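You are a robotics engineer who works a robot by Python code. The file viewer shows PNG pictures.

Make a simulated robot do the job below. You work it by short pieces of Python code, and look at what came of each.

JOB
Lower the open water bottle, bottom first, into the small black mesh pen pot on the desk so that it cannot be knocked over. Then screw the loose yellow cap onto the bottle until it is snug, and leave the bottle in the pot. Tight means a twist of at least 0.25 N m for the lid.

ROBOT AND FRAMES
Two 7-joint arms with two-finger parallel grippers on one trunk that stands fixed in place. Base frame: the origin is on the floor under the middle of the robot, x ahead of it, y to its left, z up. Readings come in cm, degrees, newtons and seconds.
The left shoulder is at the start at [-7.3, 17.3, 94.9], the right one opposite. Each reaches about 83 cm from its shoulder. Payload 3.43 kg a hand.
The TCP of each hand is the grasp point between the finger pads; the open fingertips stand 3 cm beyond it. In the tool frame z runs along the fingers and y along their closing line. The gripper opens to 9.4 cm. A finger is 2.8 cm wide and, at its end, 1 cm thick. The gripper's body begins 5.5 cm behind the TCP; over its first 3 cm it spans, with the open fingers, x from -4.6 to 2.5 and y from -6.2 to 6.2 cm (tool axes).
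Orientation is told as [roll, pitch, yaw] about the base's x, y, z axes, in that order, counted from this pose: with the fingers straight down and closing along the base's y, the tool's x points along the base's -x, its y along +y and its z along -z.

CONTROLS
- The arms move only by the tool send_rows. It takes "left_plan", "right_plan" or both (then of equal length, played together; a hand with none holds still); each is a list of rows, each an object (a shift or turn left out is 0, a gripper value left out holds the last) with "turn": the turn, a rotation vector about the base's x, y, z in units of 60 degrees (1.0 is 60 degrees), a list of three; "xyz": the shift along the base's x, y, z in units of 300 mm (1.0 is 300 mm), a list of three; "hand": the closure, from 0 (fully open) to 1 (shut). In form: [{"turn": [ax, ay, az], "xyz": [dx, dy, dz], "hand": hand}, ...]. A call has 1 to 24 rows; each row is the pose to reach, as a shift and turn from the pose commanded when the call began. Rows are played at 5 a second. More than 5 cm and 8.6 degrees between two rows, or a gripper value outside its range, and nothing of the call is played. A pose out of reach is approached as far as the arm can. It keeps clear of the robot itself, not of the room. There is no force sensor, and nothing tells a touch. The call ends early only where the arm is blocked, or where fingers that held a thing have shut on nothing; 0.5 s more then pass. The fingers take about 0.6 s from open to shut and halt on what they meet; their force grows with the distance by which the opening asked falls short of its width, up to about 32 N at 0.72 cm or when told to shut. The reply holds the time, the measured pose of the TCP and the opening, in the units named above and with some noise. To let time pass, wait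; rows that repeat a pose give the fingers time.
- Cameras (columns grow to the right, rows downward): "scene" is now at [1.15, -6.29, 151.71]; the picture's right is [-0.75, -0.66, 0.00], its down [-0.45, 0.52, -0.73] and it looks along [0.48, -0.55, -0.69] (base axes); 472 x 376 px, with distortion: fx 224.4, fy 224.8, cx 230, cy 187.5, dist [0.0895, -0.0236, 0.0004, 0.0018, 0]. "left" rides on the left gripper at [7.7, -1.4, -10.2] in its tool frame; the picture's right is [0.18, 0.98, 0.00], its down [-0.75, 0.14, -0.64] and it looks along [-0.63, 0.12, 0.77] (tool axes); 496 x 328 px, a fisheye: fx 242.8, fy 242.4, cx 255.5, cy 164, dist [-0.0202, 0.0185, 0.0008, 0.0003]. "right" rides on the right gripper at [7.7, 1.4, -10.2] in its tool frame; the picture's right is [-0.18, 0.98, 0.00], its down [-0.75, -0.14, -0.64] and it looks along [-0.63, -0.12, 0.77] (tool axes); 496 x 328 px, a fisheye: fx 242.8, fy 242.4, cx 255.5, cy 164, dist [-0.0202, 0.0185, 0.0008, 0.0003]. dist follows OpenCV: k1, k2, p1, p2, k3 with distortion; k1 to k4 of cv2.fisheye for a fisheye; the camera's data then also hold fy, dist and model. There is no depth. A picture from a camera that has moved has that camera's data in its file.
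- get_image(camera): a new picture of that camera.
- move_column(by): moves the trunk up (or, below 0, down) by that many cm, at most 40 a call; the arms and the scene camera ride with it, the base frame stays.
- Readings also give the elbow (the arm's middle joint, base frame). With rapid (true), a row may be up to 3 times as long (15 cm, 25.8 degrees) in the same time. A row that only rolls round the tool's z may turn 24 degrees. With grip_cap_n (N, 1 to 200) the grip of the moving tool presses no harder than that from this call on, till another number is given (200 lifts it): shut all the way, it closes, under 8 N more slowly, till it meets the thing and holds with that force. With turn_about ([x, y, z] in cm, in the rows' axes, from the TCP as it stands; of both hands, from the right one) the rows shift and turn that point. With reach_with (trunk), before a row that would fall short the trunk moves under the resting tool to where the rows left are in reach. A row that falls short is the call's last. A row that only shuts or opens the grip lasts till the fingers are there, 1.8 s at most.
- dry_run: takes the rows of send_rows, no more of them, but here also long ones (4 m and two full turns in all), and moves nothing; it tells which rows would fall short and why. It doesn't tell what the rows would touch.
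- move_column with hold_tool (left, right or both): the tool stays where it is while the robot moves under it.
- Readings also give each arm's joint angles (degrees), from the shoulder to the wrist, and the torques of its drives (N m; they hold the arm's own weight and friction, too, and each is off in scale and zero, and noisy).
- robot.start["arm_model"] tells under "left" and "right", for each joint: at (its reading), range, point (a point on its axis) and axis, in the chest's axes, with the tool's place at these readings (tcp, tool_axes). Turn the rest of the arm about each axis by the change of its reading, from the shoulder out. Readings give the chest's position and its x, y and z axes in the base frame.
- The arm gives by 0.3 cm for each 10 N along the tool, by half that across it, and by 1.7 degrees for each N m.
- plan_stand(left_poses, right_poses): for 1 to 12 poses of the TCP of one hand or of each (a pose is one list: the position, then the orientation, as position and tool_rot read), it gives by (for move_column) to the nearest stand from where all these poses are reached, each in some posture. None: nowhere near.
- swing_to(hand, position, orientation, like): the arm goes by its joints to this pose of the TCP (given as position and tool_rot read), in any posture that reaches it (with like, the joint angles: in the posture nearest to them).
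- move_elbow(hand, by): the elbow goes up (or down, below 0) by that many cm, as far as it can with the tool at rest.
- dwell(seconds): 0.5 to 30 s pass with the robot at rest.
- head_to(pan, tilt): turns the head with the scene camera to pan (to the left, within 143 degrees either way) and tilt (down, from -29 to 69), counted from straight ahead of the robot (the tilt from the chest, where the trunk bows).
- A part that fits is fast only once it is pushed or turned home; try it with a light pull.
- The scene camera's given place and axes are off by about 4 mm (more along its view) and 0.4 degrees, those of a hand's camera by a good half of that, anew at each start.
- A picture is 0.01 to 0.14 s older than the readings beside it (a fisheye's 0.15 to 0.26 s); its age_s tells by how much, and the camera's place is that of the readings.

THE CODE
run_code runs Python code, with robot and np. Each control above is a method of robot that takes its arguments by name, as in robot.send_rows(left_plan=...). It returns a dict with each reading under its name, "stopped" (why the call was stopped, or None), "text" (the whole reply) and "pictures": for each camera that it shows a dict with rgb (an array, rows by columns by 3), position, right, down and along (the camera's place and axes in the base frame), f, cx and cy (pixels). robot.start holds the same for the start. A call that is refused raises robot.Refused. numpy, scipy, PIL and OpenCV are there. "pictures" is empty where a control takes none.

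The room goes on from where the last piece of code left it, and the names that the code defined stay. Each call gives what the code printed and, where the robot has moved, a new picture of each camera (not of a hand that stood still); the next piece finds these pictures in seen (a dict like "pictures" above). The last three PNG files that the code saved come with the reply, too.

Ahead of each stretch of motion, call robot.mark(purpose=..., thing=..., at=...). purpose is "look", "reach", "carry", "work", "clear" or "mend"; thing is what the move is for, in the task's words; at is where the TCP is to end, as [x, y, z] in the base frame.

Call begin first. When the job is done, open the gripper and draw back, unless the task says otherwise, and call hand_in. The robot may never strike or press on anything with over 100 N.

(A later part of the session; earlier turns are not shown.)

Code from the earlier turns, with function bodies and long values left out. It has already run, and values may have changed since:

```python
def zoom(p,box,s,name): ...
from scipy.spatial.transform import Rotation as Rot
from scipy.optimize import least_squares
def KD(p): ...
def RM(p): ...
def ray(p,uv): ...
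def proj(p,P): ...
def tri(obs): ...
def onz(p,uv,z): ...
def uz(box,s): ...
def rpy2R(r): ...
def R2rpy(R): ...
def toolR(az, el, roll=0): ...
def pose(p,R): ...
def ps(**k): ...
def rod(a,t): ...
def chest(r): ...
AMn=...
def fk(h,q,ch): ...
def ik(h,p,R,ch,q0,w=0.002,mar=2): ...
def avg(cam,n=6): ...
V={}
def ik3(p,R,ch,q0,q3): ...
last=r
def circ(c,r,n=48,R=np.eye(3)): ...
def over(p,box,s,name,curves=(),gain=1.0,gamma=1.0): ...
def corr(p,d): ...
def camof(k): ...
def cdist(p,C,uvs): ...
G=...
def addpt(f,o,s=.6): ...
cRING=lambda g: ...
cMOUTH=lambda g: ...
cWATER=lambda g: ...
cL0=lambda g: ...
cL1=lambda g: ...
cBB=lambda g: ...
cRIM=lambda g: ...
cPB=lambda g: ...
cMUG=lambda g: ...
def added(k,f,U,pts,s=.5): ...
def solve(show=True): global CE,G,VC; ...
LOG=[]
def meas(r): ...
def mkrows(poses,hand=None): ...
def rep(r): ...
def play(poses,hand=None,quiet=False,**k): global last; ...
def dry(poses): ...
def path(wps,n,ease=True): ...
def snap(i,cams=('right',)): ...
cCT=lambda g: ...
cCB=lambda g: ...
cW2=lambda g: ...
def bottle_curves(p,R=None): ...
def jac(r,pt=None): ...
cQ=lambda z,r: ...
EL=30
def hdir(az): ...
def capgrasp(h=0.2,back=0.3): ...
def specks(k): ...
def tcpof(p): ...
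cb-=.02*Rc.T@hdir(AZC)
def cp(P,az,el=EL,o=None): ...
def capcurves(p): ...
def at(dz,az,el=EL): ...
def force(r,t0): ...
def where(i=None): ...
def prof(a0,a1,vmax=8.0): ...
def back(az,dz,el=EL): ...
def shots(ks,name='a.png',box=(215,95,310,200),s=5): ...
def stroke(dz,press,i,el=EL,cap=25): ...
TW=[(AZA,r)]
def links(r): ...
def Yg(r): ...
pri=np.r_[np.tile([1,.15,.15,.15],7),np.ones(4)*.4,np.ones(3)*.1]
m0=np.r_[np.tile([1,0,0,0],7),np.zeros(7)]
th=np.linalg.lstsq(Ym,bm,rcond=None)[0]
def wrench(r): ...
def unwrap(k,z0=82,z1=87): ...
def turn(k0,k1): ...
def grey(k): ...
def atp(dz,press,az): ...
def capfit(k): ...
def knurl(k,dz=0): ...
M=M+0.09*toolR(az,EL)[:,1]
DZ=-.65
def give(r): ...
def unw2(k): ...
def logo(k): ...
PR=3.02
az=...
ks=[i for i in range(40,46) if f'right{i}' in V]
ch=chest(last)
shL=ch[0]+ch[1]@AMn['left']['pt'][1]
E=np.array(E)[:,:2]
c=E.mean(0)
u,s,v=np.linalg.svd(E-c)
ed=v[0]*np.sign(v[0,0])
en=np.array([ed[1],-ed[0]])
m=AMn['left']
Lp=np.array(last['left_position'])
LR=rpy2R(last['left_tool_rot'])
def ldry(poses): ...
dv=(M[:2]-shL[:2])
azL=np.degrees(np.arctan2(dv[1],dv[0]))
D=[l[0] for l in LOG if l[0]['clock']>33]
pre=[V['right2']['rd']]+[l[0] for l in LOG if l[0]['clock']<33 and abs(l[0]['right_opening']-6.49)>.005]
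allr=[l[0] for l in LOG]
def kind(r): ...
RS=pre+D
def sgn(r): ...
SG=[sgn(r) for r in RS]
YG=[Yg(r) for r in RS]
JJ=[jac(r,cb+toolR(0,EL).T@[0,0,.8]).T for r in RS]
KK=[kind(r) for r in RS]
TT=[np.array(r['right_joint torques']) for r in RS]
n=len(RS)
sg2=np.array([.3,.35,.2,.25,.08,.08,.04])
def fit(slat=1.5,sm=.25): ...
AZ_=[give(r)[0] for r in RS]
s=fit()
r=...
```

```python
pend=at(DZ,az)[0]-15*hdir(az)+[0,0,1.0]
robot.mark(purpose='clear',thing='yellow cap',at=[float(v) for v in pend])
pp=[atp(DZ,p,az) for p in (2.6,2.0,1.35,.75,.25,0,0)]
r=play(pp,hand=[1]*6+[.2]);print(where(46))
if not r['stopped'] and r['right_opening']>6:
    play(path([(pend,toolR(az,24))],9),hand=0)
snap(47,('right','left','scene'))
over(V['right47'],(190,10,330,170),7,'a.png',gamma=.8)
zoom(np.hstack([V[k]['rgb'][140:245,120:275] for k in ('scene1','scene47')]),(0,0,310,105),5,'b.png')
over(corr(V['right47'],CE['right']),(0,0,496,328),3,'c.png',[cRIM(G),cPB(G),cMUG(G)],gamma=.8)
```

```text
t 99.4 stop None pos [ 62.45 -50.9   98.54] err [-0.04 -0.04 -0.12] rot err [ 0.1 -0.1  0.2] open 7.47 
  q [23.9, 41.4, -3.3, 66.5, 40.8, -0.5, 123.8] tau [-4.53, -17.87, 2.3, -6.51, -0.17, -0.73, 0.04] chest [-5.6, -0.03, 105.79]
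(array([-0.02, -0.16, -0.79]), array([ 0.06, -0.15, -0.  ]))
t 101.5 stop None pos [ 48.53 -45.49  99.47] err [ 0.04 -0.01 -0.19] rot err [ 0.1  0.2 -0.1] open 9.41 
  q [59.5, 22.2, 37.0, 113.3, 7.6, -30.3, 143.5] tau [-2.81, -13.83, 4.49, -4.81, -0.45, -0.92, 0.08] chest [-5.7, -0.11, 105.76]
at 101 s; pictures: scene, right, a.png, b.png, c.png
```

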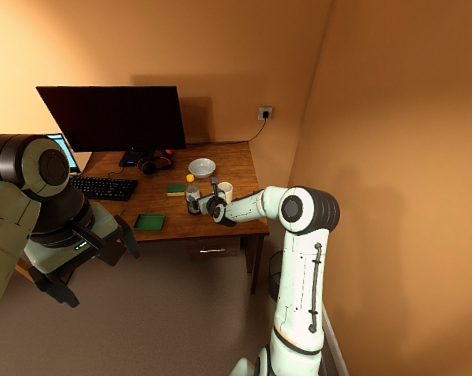

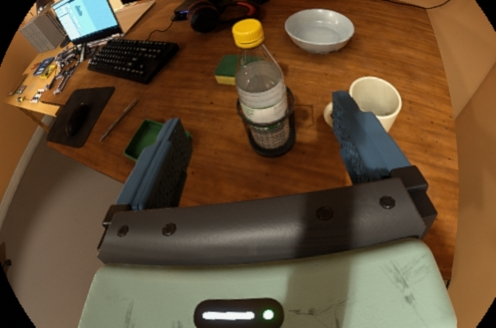

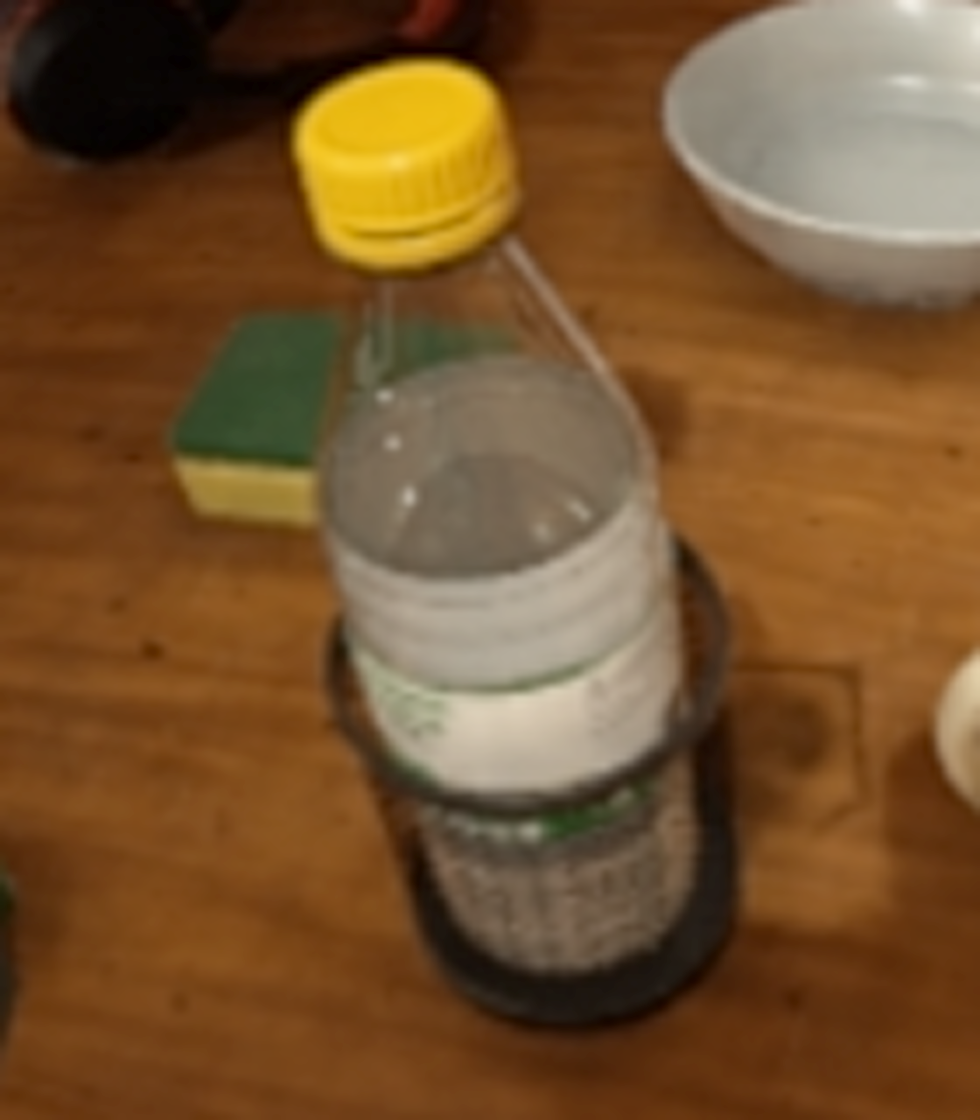

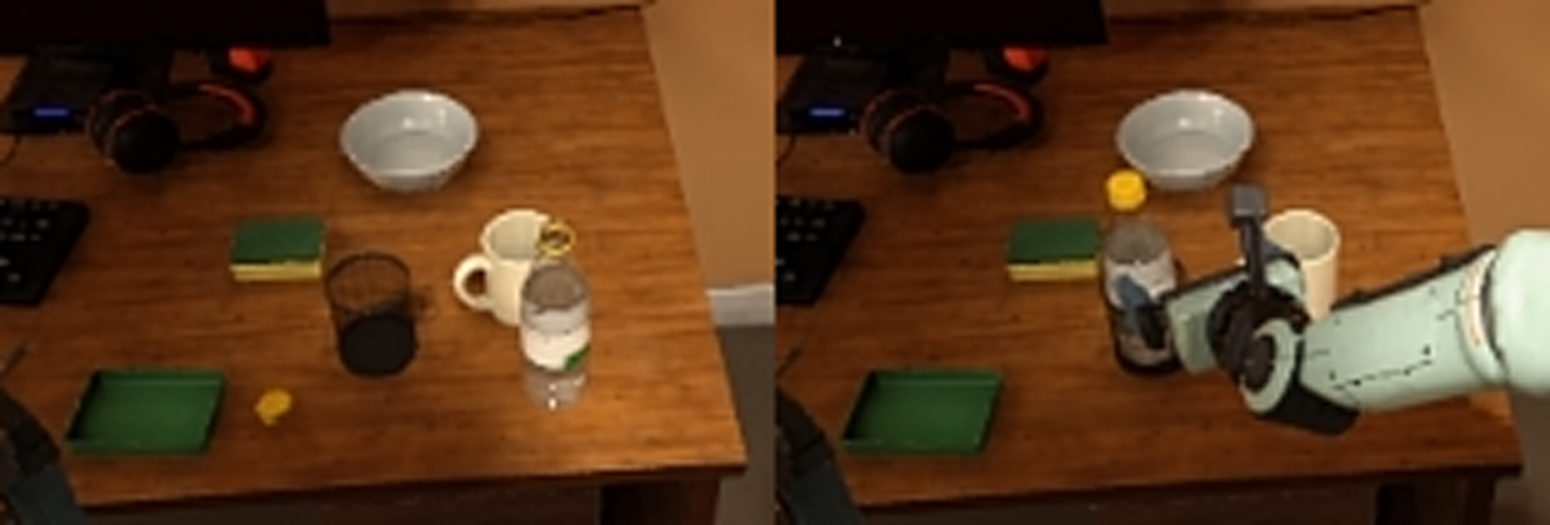

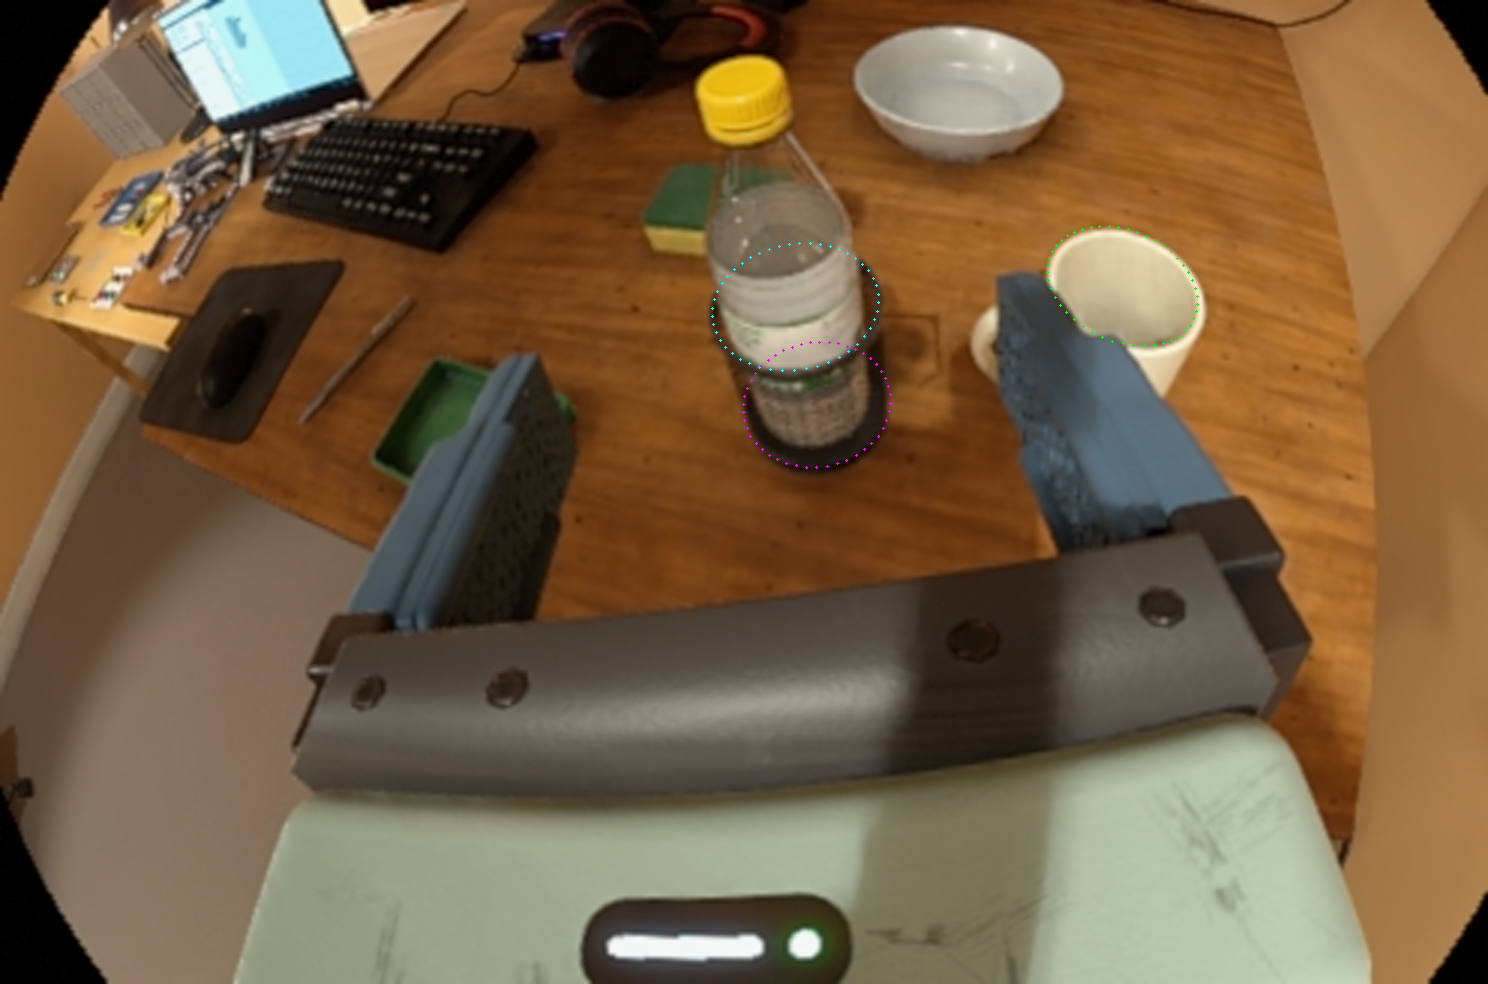

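```python
over(V['right47'],(226,12,272,56),22,'a.png',gamma=1.5)
over(V['right2'],(231,42,277,86),22,'b.png',gamma=1.0)
```

```text
at 101 s; pictures: a.png, b.png
```

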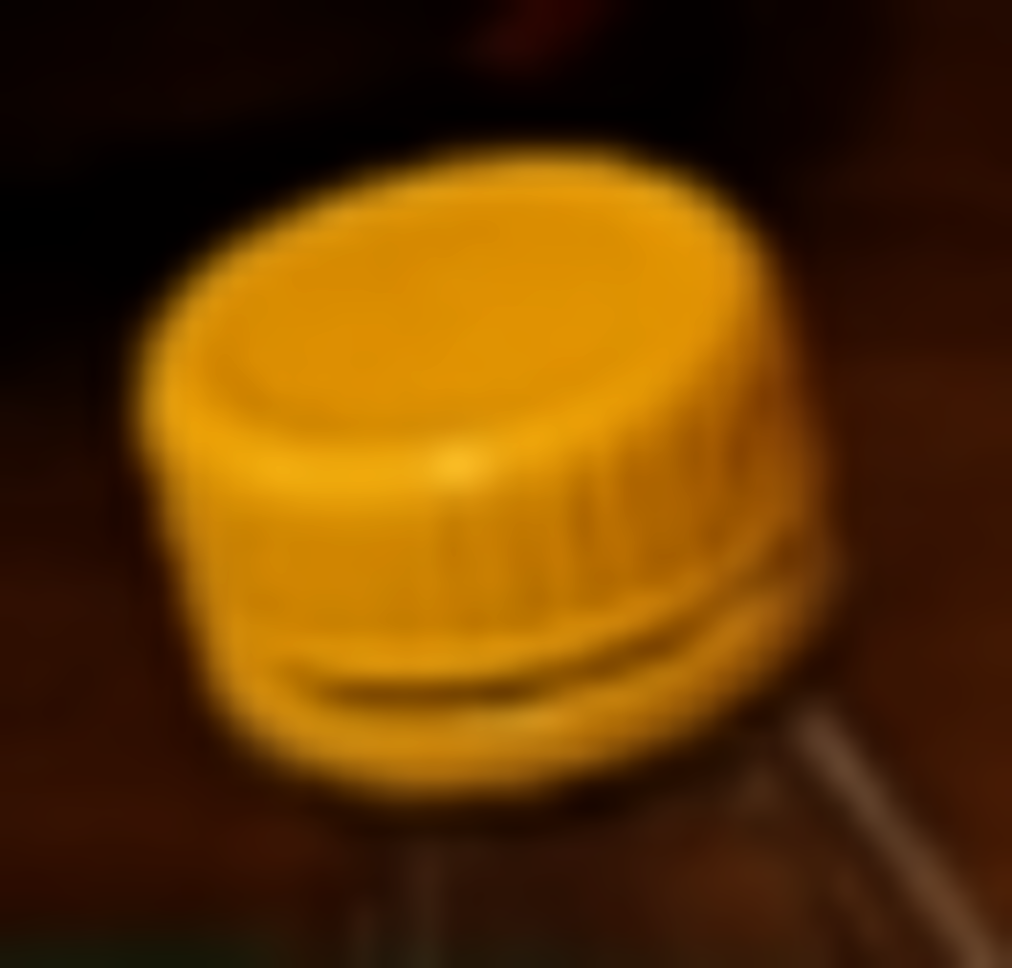

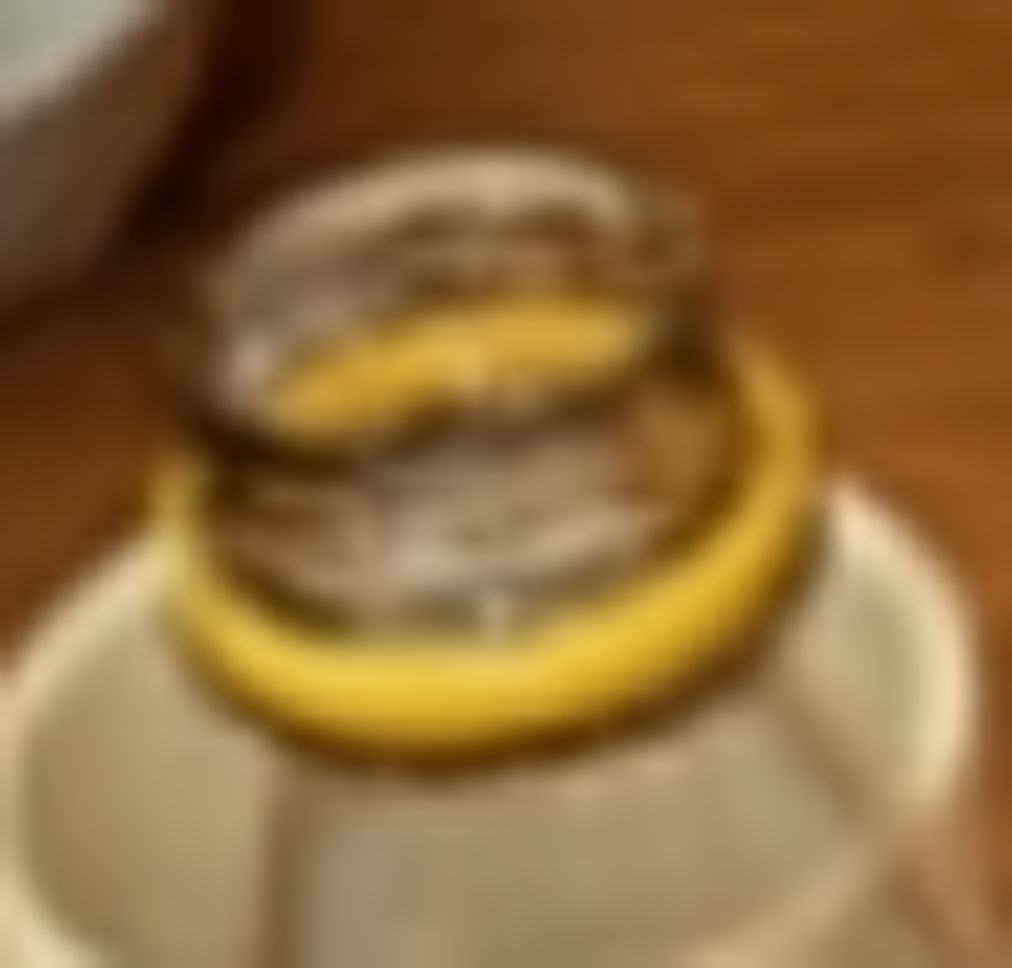

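```python
U=uz((226,12),22);p=corr(V['right47'],CE['right'])
top_=[U(*a) for a in [(135,390),(170,305),(270,220),(400,165),(540,143),(660,165),(740,215),(765,275),(720,365),(610,435),(470,482),(340,495),(220,470)]]
gap_=[U(*a) for a in [(290,670),(350,692),(430,697),(520,690),(610,660),(680,628),(740,585),(790,535)]]
rb2=[U(*a) for a in [(215,705),(280,765),(370,797),(460,802),(550,790),(650,750),(740,698),(800,640)]]
def f(x):
    c=x[:3];Q=Rot.from_rotvec(np.radians([x[5],x[6],0])).as_matrix()
    return np.r_[cdist(p,circ(c,x[7]),rb2),cdist(p,circ(c+[0,0,x[3]],1.53),gap_),cdist(p,circ(c+[x[9],x[10],x[4]],x[8],R=Q),top_),(x[8]-1.54)/.03,(x[7]-1.58)/.05,x[9]/.15,x[10]/.15,(c[:2]-M[:2])/.5]
s=least_squares(f,np.r_[M[:2],95,.5,1.7,0,0,1.58,1.54,0,0]);print(s.x,np.abs(s.fun).max())
U=uz((231,42),22);p=VC['right2']
mo=[U(*a) for a in [(195,410),(215,280),(320,190),(480,140),(620,165),(700,250),(665,360),(560,415),(430,450),(300,465)]]
rb3=[U(*a) for a in [(175,630),(250,705),(350,745),(450,750),(560,725),(670,675),(760,590),(810,490)]]
def f2(x):
    c=x[:3];return np.r_[cdist(p,circ(c,x[4]),rb3),cdist(p,circ(c+[0,0,x[3]],x[5]),mo),(x[4]-1.58)/.05,(c[:2]-[G['bx'],G['by']])/.5]
s=least_squares(f2,np.r_[G['bx'],G['by'],94.7,1.4,1.58,1.25]);print(s.x,np.abs(s.fun).max())
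```

```text
[ 64.165 -51.269  94.947   0.597   1.843  -0.919  -0.706   1.578   1.536
   0.002  -0.019] 0.4283450212969479
[ 46.882 -59.45   94.653   1.489   1.581   1.289] 0.7798716549218541
at 101 s; pictures: none, as the robot has not moved
```

Request:
hand_in()

```text
Handed in.
```

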